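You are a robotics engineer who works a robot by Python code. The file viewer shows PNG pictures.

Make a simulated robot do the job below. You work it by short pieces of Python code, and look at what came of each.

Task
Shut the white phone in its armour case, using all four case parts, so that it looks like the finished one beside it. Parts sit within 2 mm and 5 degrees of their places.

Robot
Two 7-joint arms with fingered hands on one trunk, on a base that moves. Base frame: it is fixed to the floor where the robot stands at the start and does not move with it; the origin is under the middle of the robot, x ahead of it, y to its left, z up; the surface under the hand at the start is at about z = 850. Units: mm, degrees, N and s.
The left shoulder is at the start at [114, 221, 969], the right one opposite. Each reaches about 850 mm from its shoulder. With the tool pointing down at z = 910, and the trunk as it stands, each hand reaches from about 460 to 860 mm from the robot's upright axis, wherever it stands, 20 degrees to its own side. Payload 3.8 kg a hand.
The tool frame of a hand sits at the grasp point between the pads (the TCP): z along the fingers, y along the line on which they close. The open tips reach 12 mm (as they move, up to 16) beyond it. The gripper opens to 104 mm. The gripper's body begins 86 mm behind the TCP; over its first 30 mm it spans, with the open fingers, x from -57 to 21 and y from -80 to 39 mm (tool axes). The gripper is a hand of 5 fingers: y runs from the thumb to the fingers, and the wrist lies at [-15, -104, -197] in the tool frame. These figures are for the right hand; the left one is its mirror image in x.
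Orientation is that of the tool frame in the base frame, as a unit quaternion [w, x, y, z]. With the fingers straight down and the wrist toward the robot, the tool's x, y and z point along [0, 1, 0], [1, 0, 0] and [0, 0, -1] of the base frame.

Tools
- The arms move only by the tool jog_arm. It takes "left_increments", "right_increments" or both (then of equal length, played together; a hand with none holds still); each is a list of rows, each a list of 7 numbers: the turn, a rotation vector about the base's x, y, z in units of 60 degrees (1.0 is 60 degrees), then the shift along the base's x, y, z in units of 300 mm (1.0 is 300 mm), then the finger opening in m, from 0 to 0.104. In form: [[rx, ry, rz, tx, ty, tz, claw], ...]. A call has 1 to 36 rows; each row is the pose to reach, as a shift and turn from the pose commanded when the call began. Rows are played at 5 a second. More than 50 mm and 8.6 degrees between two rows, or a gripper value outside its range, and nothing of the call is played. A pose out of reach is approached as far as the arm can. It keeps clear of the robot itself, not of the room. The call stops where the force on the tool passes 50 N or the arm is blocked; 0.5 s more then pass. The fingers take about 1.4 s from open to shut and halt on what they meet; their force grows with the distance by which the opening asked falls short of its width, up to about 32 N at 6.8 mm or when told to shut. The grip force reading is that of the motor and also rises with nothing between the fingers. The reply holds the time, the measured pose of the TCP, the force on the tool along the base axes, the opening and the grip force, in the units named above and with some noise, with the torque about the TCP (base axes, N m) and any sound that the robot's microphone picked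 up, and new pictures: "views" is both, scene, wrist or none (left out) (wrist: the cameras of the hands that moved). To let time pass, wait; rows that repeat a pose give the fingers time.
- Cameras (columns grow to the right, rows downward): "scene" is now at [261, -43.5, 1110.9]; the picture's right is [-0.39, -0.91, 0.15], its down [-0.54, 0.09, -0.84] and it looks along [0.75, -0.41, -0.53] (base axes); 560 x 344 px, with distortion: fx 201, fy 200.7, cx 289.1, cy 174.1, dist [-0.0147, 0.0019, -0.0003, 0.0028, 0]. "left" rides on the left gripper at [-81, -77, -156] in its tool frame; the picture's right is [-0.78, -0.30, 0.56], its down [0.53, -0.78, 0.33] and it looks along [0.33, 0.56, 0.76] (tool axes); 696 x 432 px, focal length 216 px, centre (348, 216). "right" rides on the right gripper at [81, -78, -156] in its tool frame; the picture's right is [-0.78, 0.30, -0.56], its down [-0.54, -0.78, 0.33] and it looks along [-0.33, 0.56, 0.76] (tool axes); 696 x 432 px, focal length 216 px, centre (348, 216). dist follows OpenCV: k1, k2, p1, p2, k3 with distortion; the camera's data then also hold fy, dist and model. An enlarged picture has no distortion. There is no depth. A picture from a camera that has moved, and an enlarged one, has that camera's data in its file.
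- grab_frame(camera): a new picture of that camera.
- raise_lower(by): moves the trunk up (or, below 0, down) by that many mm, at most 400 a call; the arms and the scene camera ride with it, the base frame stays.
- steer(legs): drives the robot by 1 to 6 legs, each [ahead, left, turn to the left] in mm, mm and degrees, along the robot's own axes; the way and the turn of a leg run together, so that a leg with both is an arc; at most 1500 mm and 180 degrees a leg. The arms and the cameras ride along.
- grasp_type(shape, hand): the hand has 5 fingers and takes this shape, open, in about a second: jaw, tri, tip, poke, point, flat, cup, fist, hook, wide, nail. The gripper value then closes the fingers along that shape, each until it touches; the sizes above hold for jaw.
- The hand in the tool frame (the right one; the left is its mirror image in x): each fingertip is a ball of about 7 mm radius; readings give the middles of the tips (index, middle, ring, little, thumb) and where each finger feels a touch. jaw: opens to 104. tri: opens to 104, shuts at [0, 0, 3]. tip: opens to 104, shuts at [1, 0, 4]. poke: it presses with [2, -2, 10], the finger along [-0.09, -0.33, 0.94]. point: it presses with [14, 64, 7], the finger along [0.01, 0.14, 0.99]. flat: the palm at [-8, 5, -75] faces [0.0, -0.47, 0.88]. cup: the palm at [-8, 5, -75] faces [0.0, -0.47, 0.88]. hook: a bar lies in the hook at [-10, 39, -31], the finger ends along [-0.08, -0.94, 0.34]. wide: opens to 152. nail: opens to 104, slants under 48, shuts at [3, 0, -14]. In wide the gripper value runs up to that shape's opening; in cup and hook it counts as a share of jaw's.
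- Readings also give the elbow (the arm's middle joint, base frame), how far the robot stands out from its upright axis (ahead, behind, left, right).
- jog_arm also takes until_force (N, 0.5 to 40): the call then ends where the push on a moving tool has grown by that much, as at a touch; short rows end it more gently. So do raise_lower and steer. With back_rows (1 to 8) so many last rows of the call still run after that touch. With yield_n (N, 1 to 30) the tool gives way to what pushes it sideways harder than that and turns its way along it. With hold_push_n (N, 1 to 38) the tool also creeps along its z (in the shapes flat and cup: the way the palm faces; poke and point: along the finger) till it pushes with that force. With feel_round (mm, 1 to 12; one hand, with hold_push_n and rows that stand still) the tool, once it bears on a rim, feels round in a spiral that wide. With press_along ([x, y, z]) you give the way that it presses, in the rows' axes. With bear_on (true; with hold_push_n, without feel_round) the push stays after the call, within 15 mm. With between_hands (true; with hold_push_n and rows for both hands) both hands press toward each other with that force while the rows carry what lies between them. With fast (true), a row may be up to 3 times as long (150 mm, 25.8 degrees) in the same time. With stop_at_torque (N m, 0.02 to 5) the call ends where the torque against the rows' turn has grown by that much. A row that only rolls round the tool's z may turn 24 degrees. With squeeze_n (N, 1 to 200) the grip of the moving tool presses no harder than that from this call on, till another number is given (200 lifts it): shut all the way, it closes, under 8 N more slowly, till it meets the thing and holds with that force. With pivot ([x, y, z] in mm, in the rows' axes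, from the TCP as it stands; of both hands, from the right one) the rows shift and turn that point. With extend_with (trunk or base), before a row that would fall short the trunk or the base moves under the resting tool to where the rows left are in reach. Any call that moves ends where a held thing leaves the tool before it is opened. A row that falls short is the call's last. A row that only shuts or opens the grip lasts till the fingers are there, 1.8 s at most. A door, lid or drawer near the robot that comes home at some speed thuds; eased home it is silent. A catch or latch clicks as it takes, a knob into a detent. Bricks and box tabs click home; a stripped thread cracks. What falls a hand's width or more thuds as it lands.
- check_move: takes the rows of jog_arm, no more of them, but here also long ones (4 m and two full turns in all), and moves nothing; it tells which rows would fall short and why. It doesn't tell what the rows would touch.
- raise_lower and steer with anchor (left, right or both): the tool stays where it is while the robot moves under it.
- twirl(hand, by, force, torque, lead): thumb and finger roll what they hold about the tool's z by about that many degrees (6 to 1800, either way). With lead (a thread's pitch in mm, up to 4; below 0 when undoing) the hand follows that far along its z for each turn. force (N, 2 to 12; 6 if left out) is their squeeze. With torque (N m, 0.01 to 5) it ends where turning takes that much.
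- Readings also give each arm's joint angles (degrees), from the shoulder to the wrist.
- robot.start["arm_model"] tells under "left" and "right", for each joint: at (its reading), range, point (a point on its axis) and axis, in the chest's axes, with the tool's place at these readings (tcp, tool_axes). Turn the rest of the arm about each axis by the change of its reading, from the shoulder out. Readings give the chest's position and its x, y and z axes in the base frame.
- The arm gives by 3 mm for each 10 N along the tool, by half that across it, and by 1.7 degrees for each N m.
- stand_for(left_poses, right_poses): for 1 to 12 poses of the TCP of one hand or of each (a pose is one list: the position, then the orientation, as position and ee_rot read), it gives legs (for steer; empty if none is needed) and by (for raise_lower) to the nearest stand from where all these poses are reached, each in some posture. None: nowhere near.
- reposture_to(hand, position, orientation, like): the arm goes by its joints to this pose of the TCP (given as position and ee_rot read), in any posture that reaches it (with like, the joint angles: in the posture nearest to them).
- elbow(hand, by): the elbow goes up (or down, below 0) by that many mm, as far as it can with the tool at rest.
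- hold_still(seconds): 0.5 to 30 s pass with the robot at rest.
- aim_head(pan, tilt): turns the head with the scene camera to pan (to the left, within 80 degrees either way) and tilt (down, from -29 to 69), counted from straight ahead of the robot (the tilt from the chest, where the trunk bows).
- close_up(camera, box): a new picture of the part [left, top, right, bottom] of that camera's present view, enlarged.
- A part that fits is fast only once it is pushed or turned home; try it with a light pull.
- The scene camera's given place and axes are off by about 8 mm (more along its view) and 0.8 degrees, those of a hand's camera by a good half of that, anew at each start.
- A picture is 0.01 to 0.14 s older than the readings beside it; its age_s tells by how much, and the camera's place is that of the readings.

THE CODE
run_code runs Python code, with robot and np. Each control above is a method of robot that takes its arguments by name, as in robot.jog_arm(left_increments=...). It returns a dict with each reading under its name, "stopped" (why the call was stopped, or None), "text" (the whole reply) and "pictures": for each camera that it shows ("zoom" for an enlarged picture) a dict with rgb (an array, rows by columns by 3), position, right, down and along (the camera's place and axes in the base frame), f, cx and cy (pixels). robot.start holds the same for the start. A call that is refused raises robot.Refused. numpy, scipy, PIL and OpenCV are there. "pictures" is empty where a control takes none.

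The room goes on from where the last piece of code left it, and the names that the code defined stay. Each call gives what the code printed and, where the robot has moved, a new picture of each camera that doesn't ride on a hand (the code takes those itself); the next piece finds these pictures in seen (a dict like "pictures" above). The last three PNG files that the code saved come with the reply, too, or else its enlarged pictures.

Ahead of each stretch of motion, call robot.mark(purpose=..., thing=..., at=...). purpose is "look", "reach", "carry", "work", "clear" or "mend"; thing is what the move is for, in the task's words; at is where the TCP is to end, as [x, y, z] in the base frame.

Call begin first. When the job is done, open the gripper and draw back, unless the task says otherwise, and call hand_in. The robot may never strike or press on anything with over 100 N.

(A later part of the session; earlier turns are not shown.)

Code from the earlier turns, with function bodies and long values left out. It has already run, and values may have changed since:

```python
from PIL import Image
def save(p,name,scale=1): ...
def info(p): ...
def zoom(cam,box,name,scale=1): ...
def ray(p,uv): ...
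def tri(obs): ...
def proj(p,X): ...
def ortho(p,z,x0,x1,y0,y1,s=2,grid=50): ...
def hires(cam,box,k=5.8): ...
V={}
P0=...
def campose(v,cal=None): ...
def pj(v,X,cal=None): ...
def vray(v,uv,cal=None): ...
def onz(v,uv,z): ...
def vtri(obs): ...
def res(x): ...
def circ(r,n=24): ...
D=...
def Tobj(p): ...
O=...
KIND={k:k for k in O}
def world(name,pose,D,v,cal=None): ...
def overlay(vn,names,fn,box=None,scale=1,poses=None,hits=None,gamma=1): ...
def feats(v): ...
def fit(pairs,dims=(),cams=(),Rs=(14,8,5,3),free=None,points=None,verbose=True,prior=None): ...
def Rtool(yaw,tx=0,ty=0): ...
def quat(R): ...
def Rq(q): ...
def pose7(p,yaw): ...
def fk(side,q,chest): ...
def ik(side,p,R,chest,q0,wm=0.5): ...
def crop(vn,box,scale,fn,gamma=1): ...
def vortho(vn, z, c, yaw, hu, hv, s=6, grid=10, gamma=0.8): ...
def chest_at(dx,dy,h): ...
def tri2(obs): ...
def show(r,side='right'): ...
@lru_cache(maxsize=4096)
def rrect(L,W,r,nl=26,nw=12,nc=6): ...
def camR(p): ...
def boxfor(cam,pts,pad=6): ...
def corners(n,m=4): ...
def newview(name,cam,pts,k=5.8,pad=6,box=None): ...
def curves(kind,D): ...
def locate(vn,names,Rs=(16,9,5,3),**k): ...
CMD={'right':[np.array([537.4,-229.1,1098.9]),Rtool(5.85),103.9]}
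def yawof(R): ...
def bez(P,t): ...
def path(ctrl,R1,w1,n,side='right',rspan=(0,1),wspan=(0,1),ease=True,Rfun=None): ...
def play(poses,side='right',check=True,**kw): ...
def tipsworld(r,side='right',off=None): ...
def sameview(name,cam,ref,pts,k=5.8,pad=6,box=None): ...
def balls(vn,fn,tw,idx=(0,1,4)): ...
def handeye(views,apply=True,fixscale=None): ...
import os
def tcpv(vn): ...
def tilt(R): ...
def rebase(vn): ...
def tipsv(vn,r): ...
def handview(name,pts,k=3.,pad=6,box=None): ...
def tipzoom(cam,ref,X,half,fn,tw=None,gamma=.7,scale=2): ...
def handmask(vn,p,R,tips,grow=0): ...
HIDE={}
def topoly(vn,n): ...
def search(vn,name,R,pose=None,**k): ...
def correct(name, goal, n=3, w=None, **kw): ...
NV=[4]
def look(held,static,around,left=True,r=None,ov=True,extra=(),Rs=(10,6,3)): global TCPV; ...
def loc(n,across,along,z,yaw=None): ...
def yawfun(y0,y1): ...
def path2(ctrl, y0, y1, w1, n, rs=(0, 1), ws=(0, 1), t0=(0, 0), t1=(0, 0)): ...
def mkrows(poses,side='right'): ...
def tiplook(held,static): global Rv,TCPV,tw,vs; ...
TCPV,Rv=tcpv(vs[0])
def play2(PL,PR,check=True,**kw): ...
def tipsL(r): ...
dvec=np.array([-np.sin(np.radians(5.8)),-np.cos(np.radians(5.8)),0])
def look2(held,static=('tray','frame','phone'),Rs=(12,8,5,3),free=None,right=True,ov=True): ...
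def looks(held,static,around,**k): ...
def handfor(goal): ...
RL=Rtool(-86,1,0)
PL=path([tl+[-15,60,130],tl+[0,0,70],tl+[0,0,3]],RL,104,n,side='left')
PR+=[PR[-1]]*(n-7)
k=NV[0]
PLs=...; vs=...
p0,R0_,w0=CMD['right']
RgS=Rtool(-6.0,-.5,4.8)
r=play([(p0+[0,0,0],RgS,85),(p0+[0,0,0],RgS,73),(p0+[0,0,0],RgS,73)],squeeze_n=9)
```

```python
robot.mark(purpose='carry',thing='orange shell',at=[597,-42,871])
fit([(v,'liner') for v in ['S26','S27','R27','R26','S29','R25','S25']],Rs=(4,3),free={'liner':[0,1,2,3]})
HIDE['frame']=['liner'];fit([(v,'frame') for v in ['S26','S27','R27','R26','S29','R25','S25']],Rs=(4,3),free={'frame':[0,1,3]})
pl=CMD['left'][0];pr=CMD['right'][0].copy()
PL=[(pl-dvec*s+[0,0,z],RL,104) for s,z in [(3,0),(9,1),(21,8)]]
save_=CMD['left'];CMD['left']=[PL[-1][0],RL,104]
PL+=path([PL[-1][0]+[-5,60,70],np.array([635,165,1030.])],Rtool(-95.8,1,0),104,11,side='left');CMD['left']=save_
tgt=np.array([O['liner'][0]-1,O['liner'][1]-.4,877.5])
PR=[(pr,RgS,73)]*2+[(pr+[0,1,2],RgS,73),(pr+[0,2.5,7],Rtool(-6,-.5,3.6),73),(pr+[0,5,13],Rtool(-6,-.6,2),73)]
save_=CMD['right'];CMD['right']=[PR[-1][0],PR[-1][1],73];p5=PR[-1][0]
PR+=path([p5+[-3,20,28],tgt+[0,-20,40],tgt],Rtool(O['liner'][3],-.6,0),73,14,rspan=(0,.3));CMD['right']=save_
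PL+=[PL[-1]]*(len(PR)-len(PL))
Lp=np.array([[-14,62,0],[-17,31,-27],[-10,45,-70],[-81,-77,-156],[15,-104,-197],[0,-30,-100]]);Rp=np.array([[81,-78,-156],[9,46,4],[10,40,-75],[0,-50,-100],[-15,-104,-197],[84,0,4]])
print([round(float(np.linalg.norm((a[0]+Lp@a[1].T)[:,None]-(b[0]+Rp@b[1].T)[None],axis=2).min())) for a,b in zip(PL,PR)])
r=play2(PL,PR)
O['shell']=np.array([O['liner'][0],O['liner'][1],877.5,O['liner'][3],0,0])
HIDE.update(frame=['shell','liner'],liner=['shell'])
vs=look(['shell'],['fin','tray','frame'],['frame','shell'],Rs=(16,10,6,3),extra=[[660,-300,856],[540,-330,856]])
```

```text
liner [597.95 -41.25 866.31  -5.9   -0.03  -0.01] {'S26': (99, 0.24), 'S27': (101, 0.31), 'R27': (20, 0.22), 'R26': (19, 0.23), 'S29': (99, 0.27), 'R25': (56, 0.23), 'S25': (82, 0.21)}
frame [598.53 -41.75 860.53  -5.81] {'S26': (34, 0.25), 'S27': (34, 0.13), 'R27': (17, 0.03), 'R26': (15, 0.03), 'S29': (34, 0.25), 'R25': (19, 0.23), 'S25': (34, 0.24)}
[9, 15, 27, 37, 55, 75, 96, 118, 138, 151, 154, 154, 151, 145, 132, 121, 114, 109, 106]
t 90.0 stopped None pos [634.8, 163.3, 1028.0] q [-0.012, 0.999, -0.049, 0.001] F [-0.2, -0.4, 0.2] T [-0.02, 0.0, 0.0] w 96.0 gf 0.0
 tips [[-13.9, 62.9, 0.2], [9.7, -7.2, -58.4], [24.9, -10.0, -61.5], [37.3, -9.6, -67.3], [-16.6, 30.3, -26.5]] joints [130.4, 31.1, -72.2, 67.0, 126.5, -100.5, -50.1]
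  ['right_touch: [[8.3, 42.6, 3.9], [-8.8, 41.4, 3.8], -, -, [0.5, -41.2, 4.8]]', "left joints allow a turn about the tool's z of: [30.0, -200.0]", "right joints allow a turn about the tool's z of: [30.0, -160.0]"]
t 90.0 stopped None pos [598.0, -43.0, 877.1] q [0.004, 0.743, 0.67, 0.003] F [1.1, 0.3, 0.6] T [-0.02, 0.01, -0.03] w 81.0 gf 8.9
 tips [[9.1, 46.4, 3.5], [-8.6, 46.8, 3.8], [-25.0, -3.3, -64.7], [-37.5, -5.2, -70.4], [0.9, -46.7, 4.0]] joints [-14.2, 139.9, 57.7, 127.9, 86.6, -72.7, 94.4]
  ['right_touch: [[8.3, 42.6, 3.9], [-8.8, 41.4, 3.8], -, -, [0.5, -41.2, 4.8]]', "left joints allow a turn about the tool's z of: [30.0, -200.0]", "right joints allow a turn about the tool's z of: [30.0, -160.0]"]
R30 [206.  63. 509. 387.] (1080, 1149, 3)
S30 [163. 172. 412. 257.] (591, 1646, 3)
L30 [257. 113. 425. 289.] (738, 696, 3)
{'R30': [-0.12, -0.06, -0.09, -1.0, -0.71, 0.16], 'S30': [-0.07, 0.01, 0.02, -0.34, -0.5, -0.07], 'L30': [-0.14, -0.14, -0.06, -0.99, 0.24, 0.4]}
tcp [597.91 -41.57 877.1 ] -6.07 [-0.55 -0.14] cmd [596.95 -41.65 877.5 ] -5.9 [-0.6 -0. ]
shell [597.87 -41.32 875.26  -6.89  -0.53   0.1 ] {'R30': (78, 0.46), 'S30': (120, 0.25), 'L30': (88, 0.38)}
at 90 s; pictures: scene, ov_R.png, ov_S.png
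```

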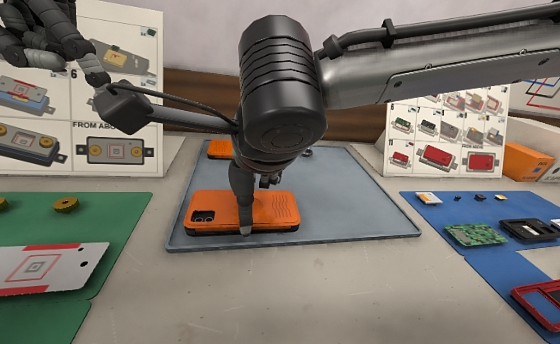

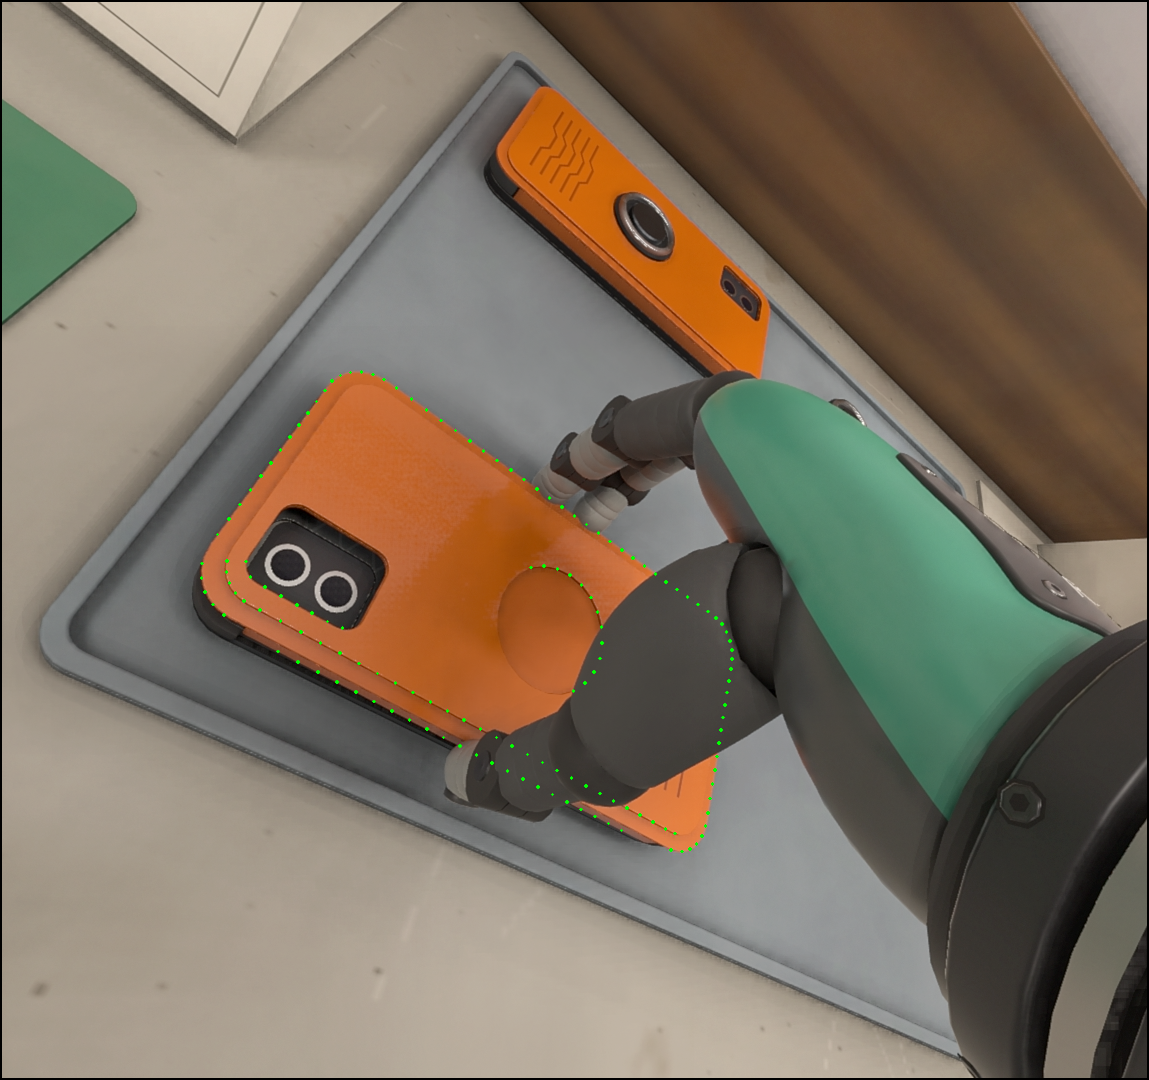

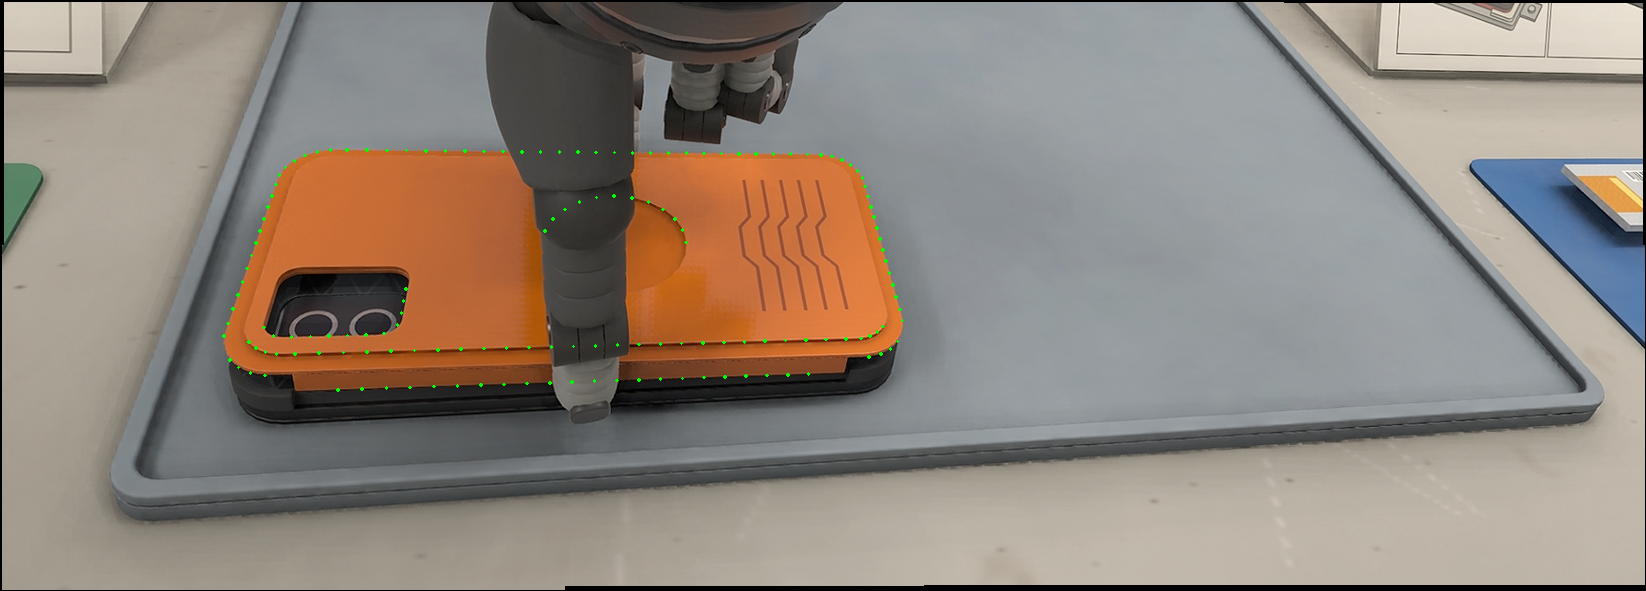

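```python
t_,R_=Tobj(O['shell']);p0,R0_,w0=CMD['right']
gx,gy=598.05,-41.33;z0=O['shell'][2]
P=[handfor([gx,gy,z0-dz,-5.88,0,0]) for dz in (-.2,0,.7,1.5,2.4,3.3,4.2,5.1,6,6.8)]
r=play(P,until_force=4)
O['shell']=np.array([gx,gy,r['right_position'][2]-2,-5.88,0,0])
vs=look(['shell'],['fin','tray','frame'],['frame','shell'],Rs=(14,8,5,3),extra=[[660,-300,856],[540,-330,856]],ov=False)
overlay(vs[1],['shell'],'ov_S.png',(170,100,970,500),1.9,gamma=.7);overlay(vs[0],['shell'],'ov_R.png',(150,320,800,900),2,gamma=.7)
```

```text
t 92.4 stopped None pos [598.0, -41.3, 870.2] q [0.0, 0.737, 0.676, 0.0] F [-0.1, -1.0, 1.8] T [-0.01, -0.03, -0.01] w 79.2 gf 9.2
 tips [[7.5, 47.1, 4.5], [-8.3, 46.5, 3.2], [-25.0, -3.3, -64.7], [-37.5, -5.2, -70.4], [0.5, -45.9, 2.4]] joints [-15.0, 139.6, 57.0, 128.0, 85.7, -71.5, 93.8]
  ['right_touch: [[8.2, 42.2, 3.9], [-8.1, 41.0, 4.0], -, -, [0.1, -41.1, 3.2]]', "right joints allow a turn about the tool's z of: [30.0, -160.0]"]
R31 [208.  60. 516. 394.] (1104, 1158, 3)
S31 [164. 172. 412. 257.] (591, 1642, 3)
L31 [257. 116. 425. 289.] (733, 697, 3)
{'R31': [-0.03, -0.0, 0.08, -0.23, -0.03, -0.05], 'S31': [-0.08, 0.01, 0.01, -0.26, -0.52, -0.03], 'L31': [-0.17, -0.15, -0.07, -0.9, 0.04, 0.38]}
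tcp [598.87 -41.51 869.51] -5.06 [-0.09  0.03] cmd [597.15 -41.66 870.7 ] -4.89 [-0.07  0.11]
shell [598.36 -41.43 868.85  -5.43  -0.01  -0.02] {'R31': (77, 0.48), 'S31': (121, 0.25), 'L31': (82, 0.26)}
at 92 s; pictures: scene, ov_S.png, ov_R.png
```

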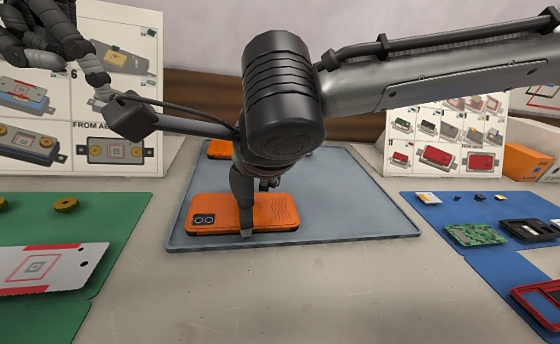

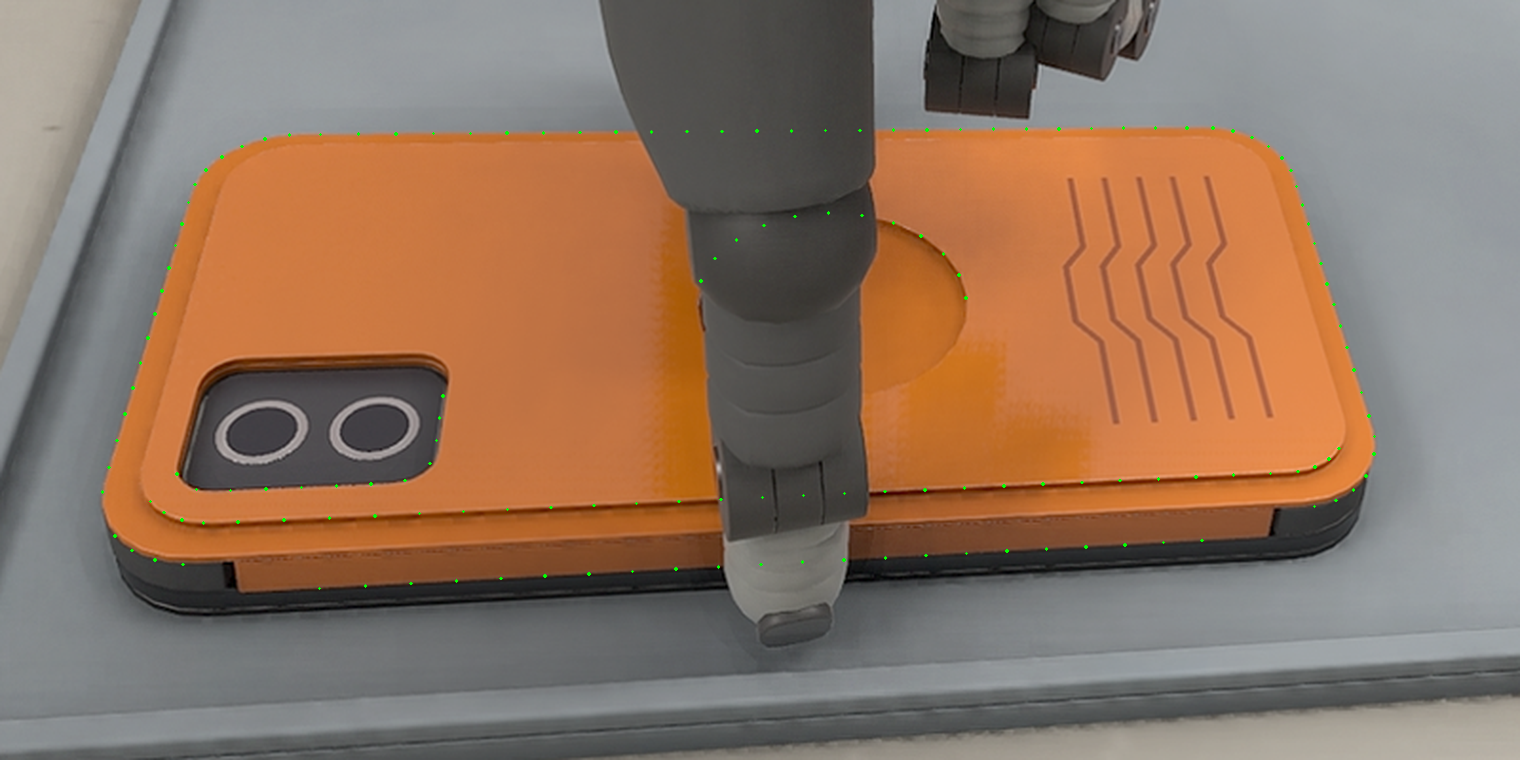

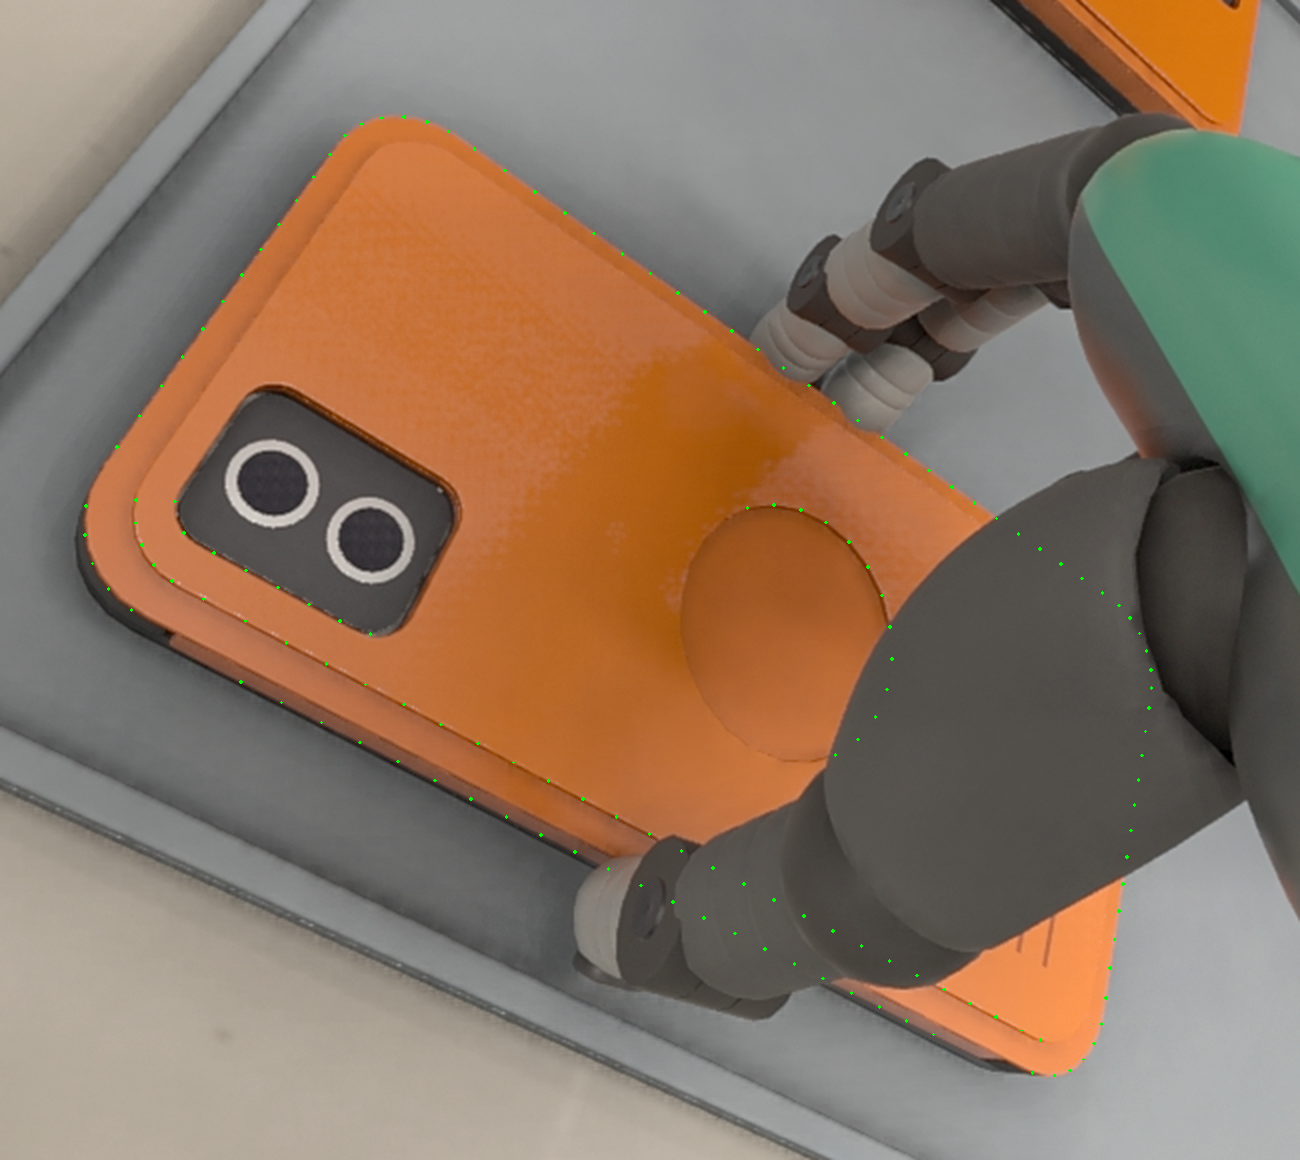

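```python
CMD['right'][0]=TCPV.copy()+[0,0,.3];CMD['right'][1]=tcpv(vs[0])[1];p0,R0_,w0=CMD['right']
robot.mark(purpose='work',thing='orange shell',at=[598,-42,881])
Rl=Rtool(-5.4,-.3,-.3);c=np.array([598.5,-41.6,0])
P=[(p0+[0,0,.1],R0_,84),(p0+[0,0,.6],R0_,90),(p0+[0,0,3.5],R0_,91),(c+[0,0,880],Rl,91),(c+[0,0,886],Rl,84),(c+[0,0,887.5],Rl,70),(c+[0,0,887],Rl,56),(c+[0,0,886],Rl,44),(c+[0,0,885],Rl,42)]
r=play(P)
p0=CMD['right'][0]
r=play([(p0+[0,0,-2.2*k],Rl,42) for k in range(1,13)],until_force=25)
vs=look(['shell','frame'],['fin','tray'],['frame','shell'],Rs=(8,5,3),extra=[[660,-300,856],[540,-330,856]],ov=False)
overlay(vs[1],['shell'],'ov_S.png',(170,100,970,500),1.9,gamma=.7)
```

```text
t 96.4 stopped None pos [597.9, -42.4, 885.2] q [0.005, 0.74, 0.672, 0.002] F [0.5, -0.1, -0.2] T [0.01, -0.01, -0.01] w 42.9 gf 0.1
 tips [[8.3, 28.0, 3.7], [-9.0, 28.1, 3.5], [-25.1, -7.2, -55.9], [-36.6, -7.9, -61.4], [0.2, -28.5, 3.1]] joints [-13.3, 139.7, 58.1, 127.2, 88.0, -72.9, 92.5]
  ["right joints allow a turn about the tool's z of: [30.0, -160.0]"]
t 98.8 stopped stopped in row 10 (right hand): the force on the tool changed by as much as was asked; the commanded pose now lies on the row's line, as far along as the tool got pos [600.9, -41.8, 882.0] q [-0.001, 0.739, 0.674, 0.002] F [0.8, -0.4, 4.5] T [0.03, 0.14, 0.01] w 42.3 gf 0.1
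 tips [[8.3, 28.0, 3.7], [-9.0, 28.1, 3.5], [-25.1, -7.2, -55.9], [-36.6, -7.9, -61.4], [0.3, -29.2, 2.9]] joints [-16.6, 138.8, 59.3, 126.9, 86.1, -73.3, 92.6]
  ['right_touch: [-, -, -, -, [2.5, -32.8, 13.1]]', "right joints allow a turn about the tool's z of: [30.0, -160.0]", 'heard: snap', "stopped in row 10 (right hand): the force on the tool changed by as much as was asked; the commanded pose now lies on the row's line, as far along as the tool got"]
!! stopped; CMD from reading
R32 [205.  66. 509. 393.] (1086, 1152, 3)
S32 [165. 174. 410. 259.] (591, 1504, 3)
L32 [257. 116. 425. 289.] (733, 697, 3)
{'R32': [-0.04, 0.01, -0.03, 0.05, -0.27, -1.24], 'S32': [-0.05, 0.0, 0.02, -0.31, -0.19, 0.14], 'L32': [-0.15, -0.0, -0.01, -2.69, 0.55, -0.26]}
tcp [600.67 -41.38 881.21] -5.37 [-0.01  0.19] cmd [600.9 -41.8 882. ] -5.4 [-0.3 -0.3]
shell [598.63 -41.62 868.95  -5.54  -0.1    0.  ] {'R32': (84, 0.49), 'S32': (132, 0.24), 'L32': (75, 0.76)}
frame [598.7  -41.73 860.38  -5.78] {'R32': (11, 0.08), 'S32': (34, 0.22), 'L32': (20, 0.12)}
at 99 s; pictures: scene, ov_S.png
```

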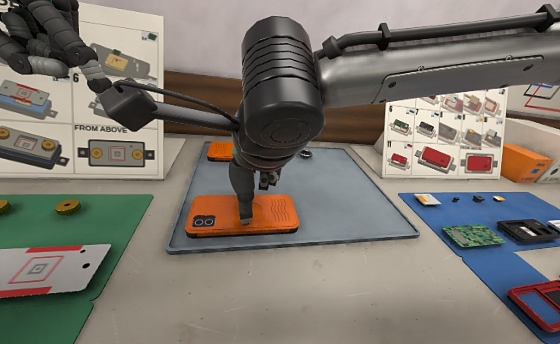

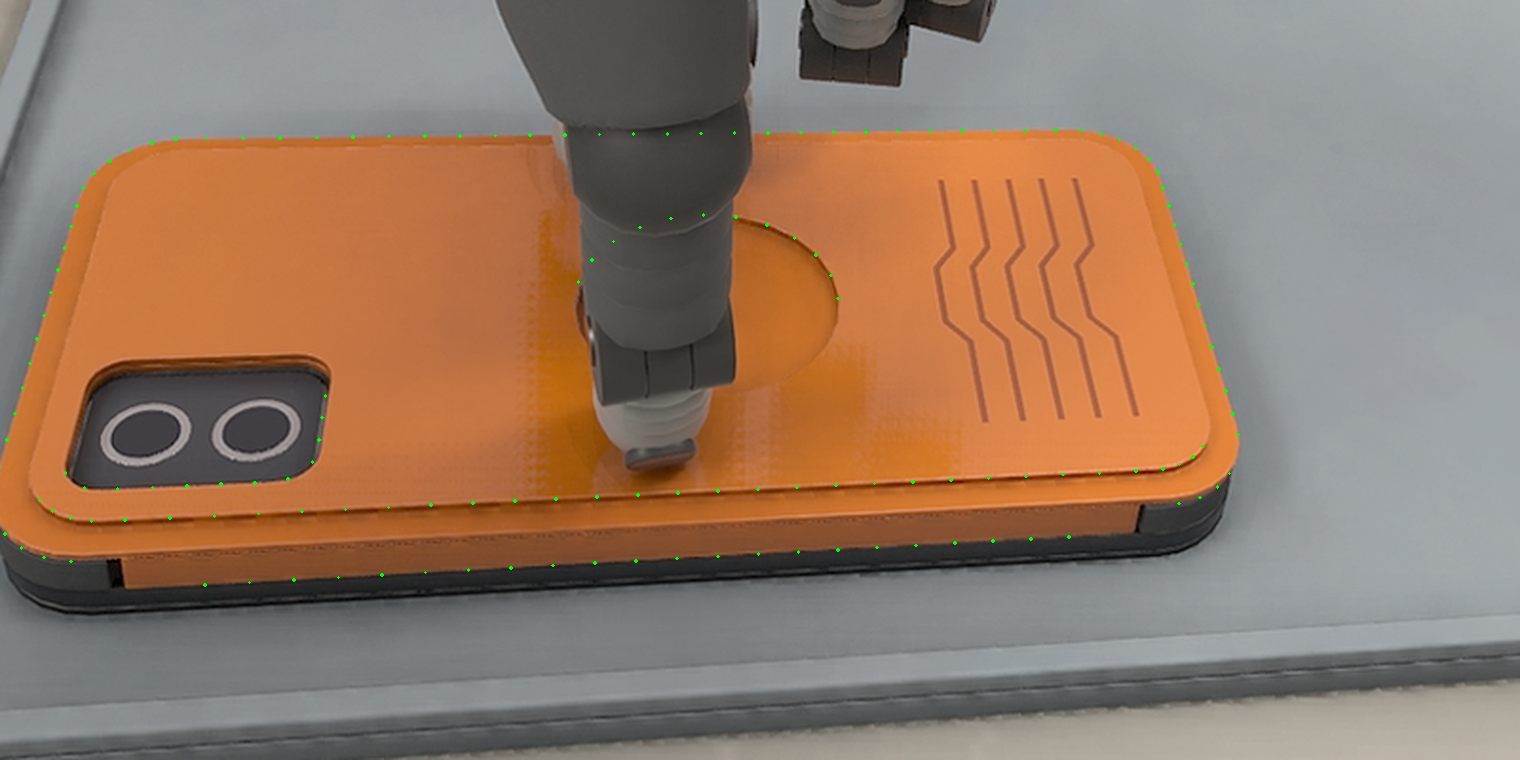

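```python
print(O['ring'],O['fin'])
tf,Rf=Tobj(O['fin']);cf=tf+Rf@[D['ru'],0,0];print(cf)
ims=[]
for vn,c,h in [('R26',O['ring'][:3],70),('R29',O['ring'][:3],70),('S26',O['ring'][:3],55),('R27',cf+[0,0,2],100),('R2',cf+[0,0,2],65),('S1',cf+[0,0,2],60)]:
    q=pj(V[vn],c);a=(255*(V[vn]['rgb']/255.)**.6).astype(np.uint8);b=(int(q[0]-h),int(q[1]-h),int(q[0]+h),int(q[1]+h));print(vn,b,600/(2*h))
    ims.append(Image.fromarray(a).crop(b).resize((600,600),Image.LANCZOS))
W=Image.new('RGB',(1800,1200));[W.paste(i,(600*(k%3),600*(k//3))) for k,i in enumerate(ims)];W.save('rings.png')
```

```text
[ 795.24964985 -223.21409713  868.24140979   -0.15951513] [813.29517515 -63.45885252 869.02234061 174.20524013]
[814.0882054  -55.64450671 869.02234061]
R26 (949, 331, 1089, 471) 4.285714285714286
R29 (931, 343, 1071, 483) 4.285714285714286
S26 (836, -2, 946, 107) 5.454545454545454
R27 (445, -70, 645, 129) 3.0
R2 (861, 190, 991, 320) 4.615384615384615
S1 (403, 78, 523, 198) 5.0
at 99 s; pictures: rings.png
```

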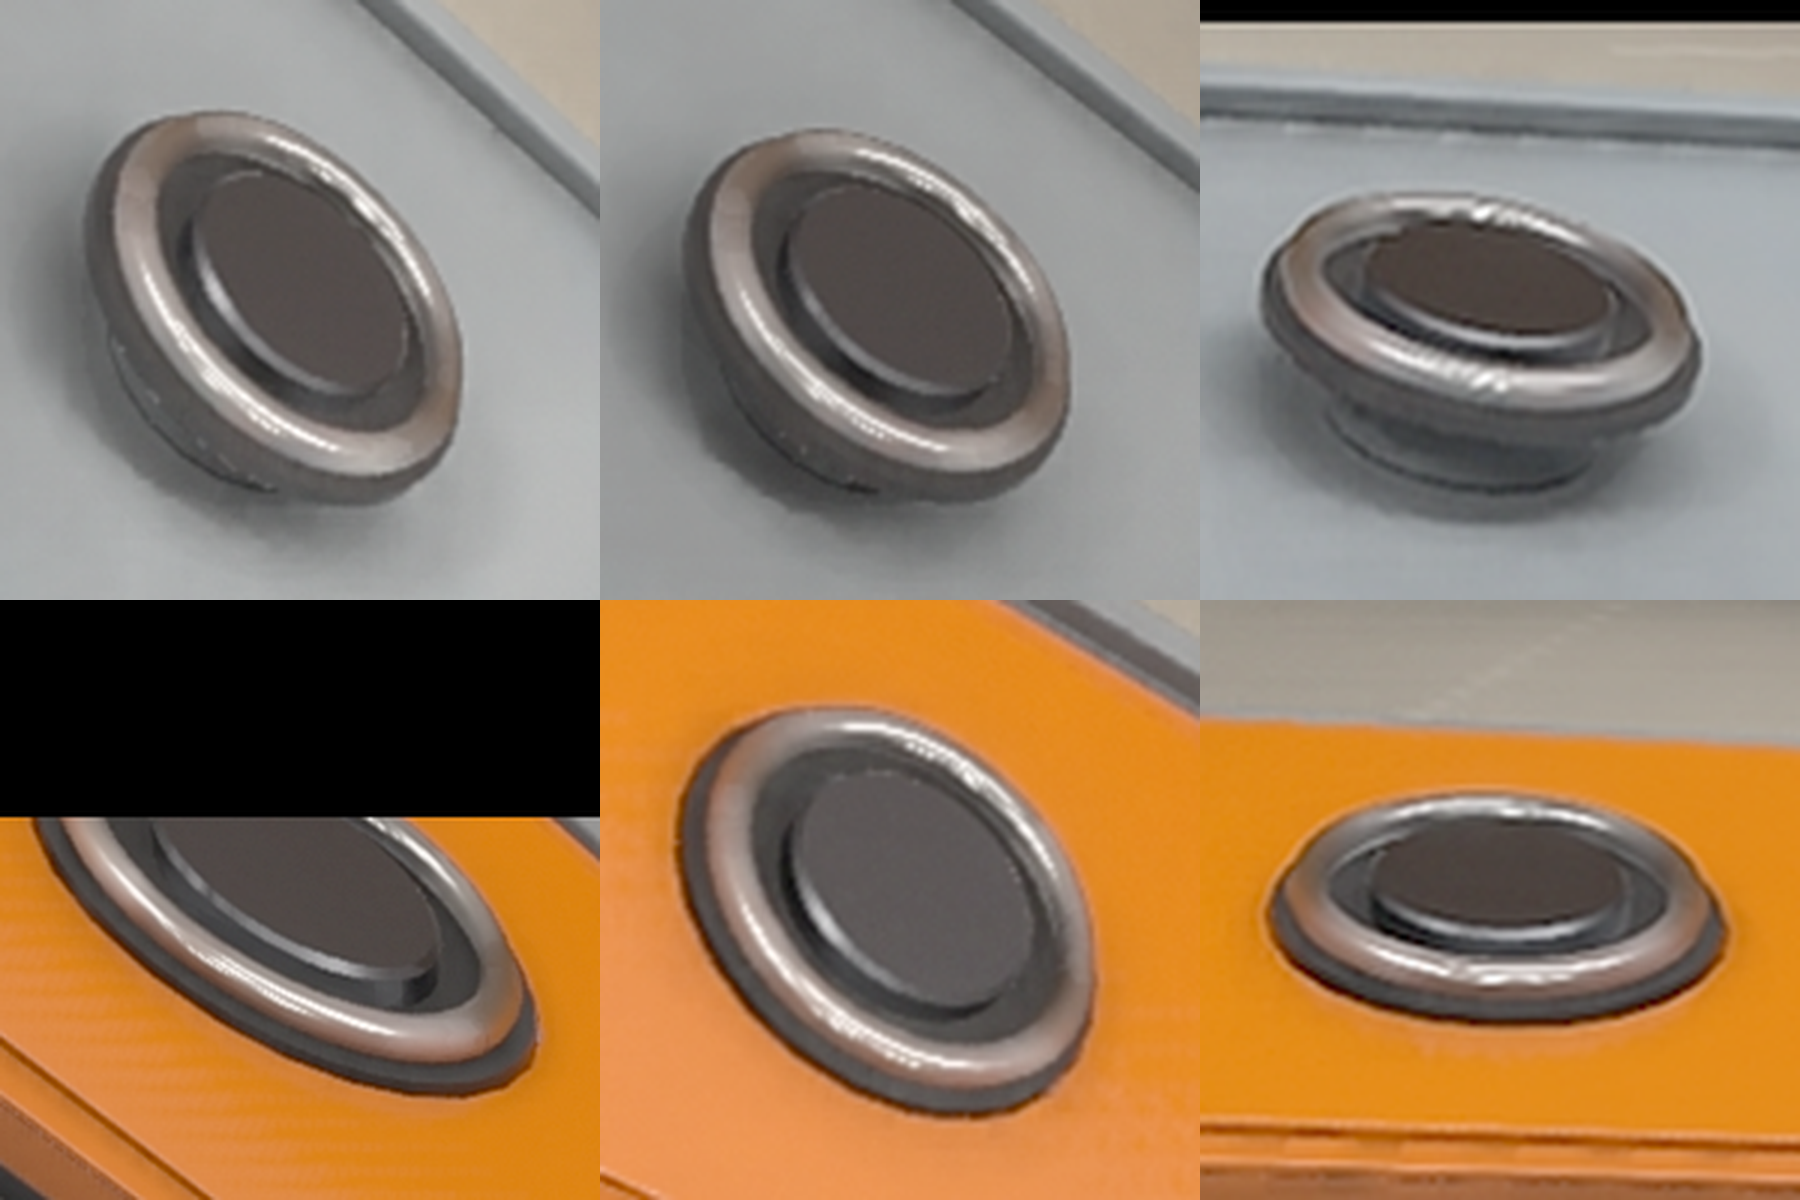

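```python
_curves1=curves
def curves(kind,D):
    if kind not in('ring','fring'): return _curves1(kind,D)
    d=D;C=[]
    def add(name,pn,z,mode,ft,pol):
        P,N,T=pn;C.append(((name,ft,pol),np.c_[P,np.full(len(P),z)],N,mode,np.ones(len(P),bool)))
    if kind=='ring': add('bot',circ(d['gr'],48),0,'near','lum',1)
    add('cap',circ(d['gc'],40),d['gh'],'near','lum',1)
    add('tor',circ(d['gtr'],48),d['gth'],'near','lum',-1)
    return C
KIND['fring']='fring'
D.update(gr=19,gc=10,gh=6.5,gtr=18,gth=3.3)
for vn,uv in [('R26',(949+305/4.2857,331+278/4.2857)),('R29',(931+303/4.2857,343+287/4.2857)),('S26',(836+287/5.4545,-2+277/5.4545))]: P0.setdefault('cap',{})[vn]=uv
X,e=vtri(P0['cap']);print('cap',X,e)
O['ring']=np.r_[X[:2],X[2]-6.5,0];O['fring']=np.r_[cf[:2],cf[2]-1.25,0]
RV=['R26','R27','R29','S26','S27','S1','R1','L0','R0','S0'];FV=['R2','R3','S1','R1','L0','L1','R0','S0','R20']
fit([(v,'ring') for v in RV]+[(v,'fring') for v in FV],['gr','gc','gh','gtr','gth'],Rs=(5,3,2),free={'ring':[0,1,2],'fring':[0,1,2]})
ims=[]
for vn,n,h in [('R26','ring',70),('L0','ring',100),('S26','ring',55),('L1','fring',100),('R2','fring',65),('S1','fring',60)]:
    q=pj(V[vn],O[n][:3]+[0,0,3]);overlay(vn,[n],'t.png',(q[0]-h,q[1]-h,q[0]+h,q[1]+h),300/h,gamma=.6);ims.append(Image.open('t.png').copy())
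os.remove('t.png')
W=Image.new('RGB',(1800,1200));[W.paste(i,(600*(k%3),600*(k//3))) for k,i in enumerate(ims)];W.save('rings.png')
```

```text
cap [ 797.41399393 -222.66342501  868.69942529] [0.24, 0.53, 0.28]
fring [814.28 -55.56 868.21   0.  ] {'R2': (25, 0.2), 'R3': (28, 0.21), 'S1': (34, 0.19), 'R1': (28, 0.11), 'L0': (29, 0.21), 'L1': (27, 0.33), 'R0': (32, 0.14), 'S0': (33, 0.17), 'R20': (35, 0.16)}
ring [ 797.27 -222.63  863.48    0.  ] {'R26': (50, 0.19), 'R27': (51, 0.18), 'R29': (34, 1.23), 'S26': (53, 0.16), 'S27': (53, 0.2), 'S1': (51, 0.19), 'R1': (51, 0.21), 'L0': (46, 0.18), 'R0': (53, 0.23), 'S0': (52, 0.21)}
{'gr': 18.61, 'gc': 10.37, 'gh': 5.78, 'gtr': 17.4, 'gth': 3.06}
at 99 s; pictures: rings.png
```

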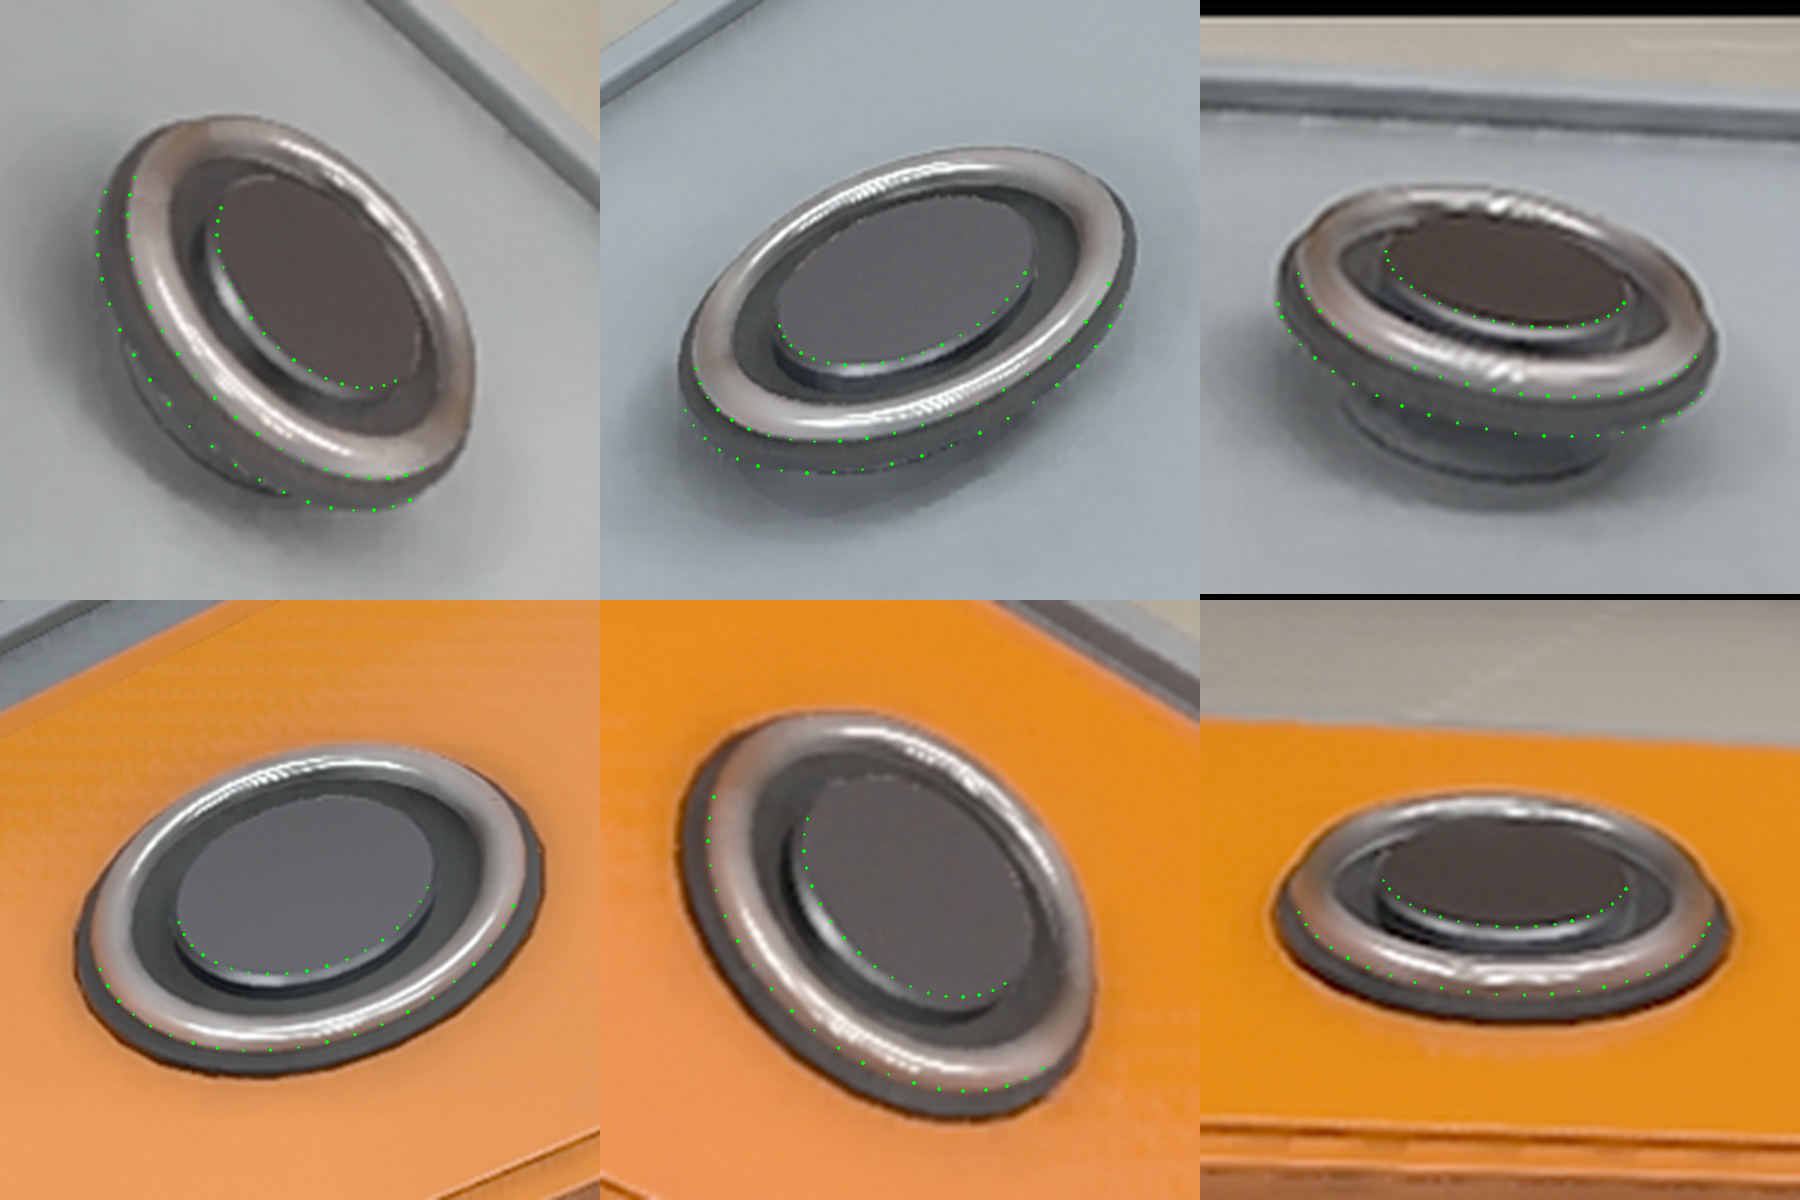

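```python
CMD['right'][0]=TCPV.copy()+[0,0,-.5];CMD['right'][1]=tcpv(vs[0])[1];p0=CMD['right'][0]
robot.mark(purpose='reach',thing='ring',at=[797,-223,869])
Rg=Rtool(-3,-.4,-.2);tgt=np.array([O['ring'][0]-.8,O['ring'][1],871.5])
r=play(path([p0+[0,0,55],tgt+[0,0,75],tgt],Rg,54,14,wspan=(.2,.6)))
HIDE['ring']=[]
vs=look(['ring'],['fin','tray','shell'],['ring'],Rs=(6,3),ov=False,left=False,extra=corners('shell')+[[860,-360,858]])
tw=tipsv(vs[0],r);print(tw.round(1))
tipzoom('right',vs[0],O['ring'][:3],70,'a.png',tw[[0,1,4]],scale=1.7);tipzoom('scene',vs[1],O['ring'][:3],25,'b.png',tw[[0,1,4]],scale=1.7);
```

```text
t 101.9 stopped None pos [795.2, -223.3, 871.9] q [0.007, 0.724, 0.69, 0.0] F [-0.4, -0.5, 1.4] T [0.02, -0.02, -0.01] w 52.9 gf 0.1
 tips [[9.1, 33.2, 3.5], [-9.4, 34.6, 4.1], [-25.1, -7.2, -55.9], [-36.6, -7.9, -61.4], [0.5, -35.2, 3.0]] joints [-26.8, 127.8, 50.7, 90.9, 87.0, -57.5, 46.7]
  ["right joints allow a turn about the tool's z of: [70.0, -90.0]"]
R33 [  0   0 696 432] (1296, 2088, 3)
S33 [164. 134. 348. 254.] (812, 1274, 3)
{'R33': [0.03, -0.04, -0.03, -0.15, -0.22, -0.03], 'S33': [-0.03, -0.01, 0.02, -0.19, -0.18, 0.01]}
tcp [ 794.54 -222.9   871.02] -2.78 [-0.56 -0.59] cmd [ 796.47 -222.63  871.5 ] -3.0 [-0.4 -0.2]
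ring [ 797.39 -222.6   863.41    0.01] {'R33': (45, 0.2), 'S33': (28, 0.21)}
[[ 828.2 -215.5  867.8]
 [ 828.7 -234.   867.4]
 [ 785.6 -247.   927.1]
 [ 784.3 -258.4  932.7]
 [ 759.4 -220.7  867.7]]
at 102 s; pictures: scene, a.png, b.png
```

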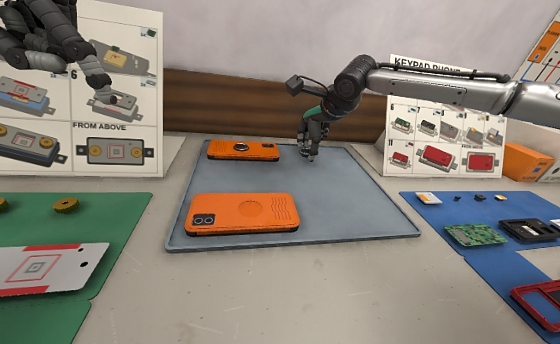

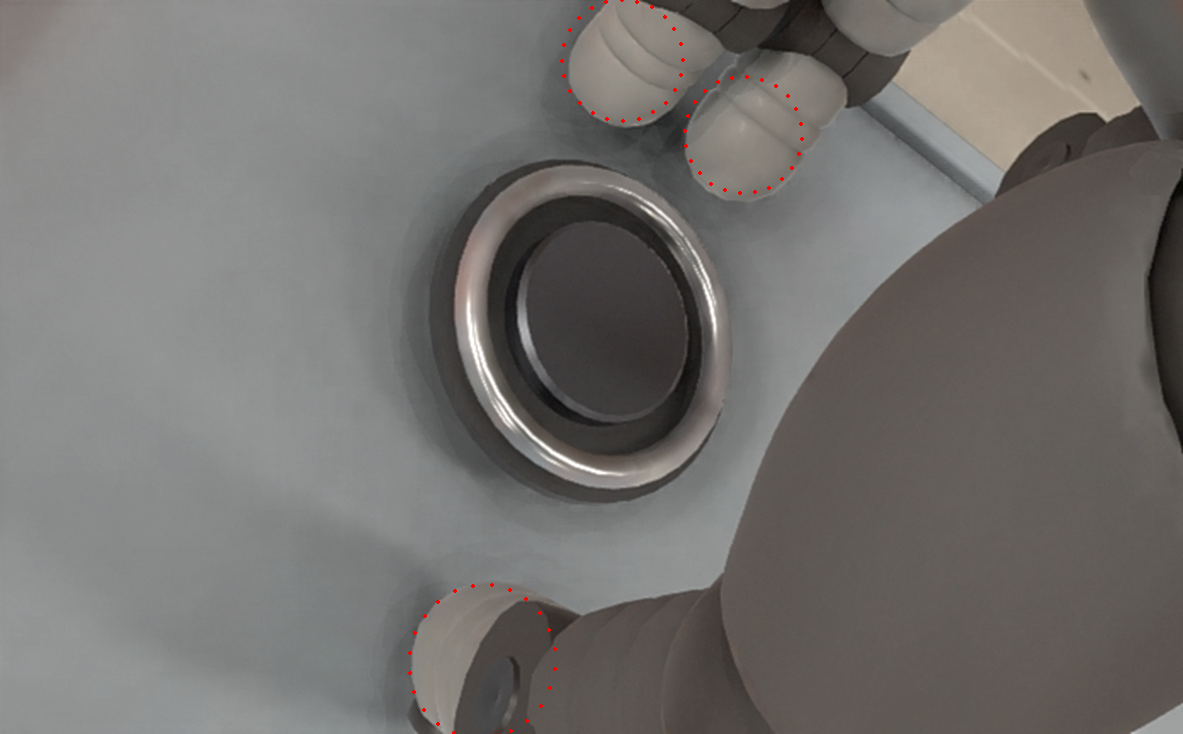

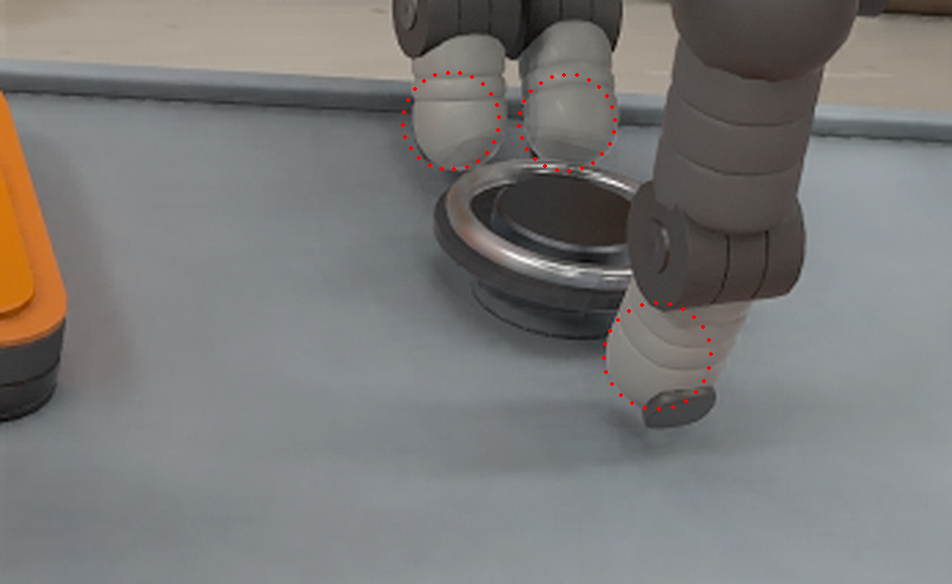

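```python
tw=tipsv(vs[0],r)
print(tw.round(2))
v=tipzoom('right',vs[0],np.array([797.4,-222.6,866]),70,'a.png',tw=tw[[0,1,4]])
v=tipzoom('scene',vs[1],np.array([797.4,-222.6,866]),30,'b.png',tw=tw[[0,1,4]])
v=tipzoom('right',vs[0],np.array([814.3,-55.6,872]),50,'c.png')
```

```text
[[ 828.17 -215.45  867.75]
 [ 828.68 -234.    867.36]
 [ 785.61 -247.02  927.1 ]
 [ 784.3  -258.41  932.72]
 [ 759.43 -220.73  867.67]]
at 102 s; pictures: a.png, b.png, c.png
```

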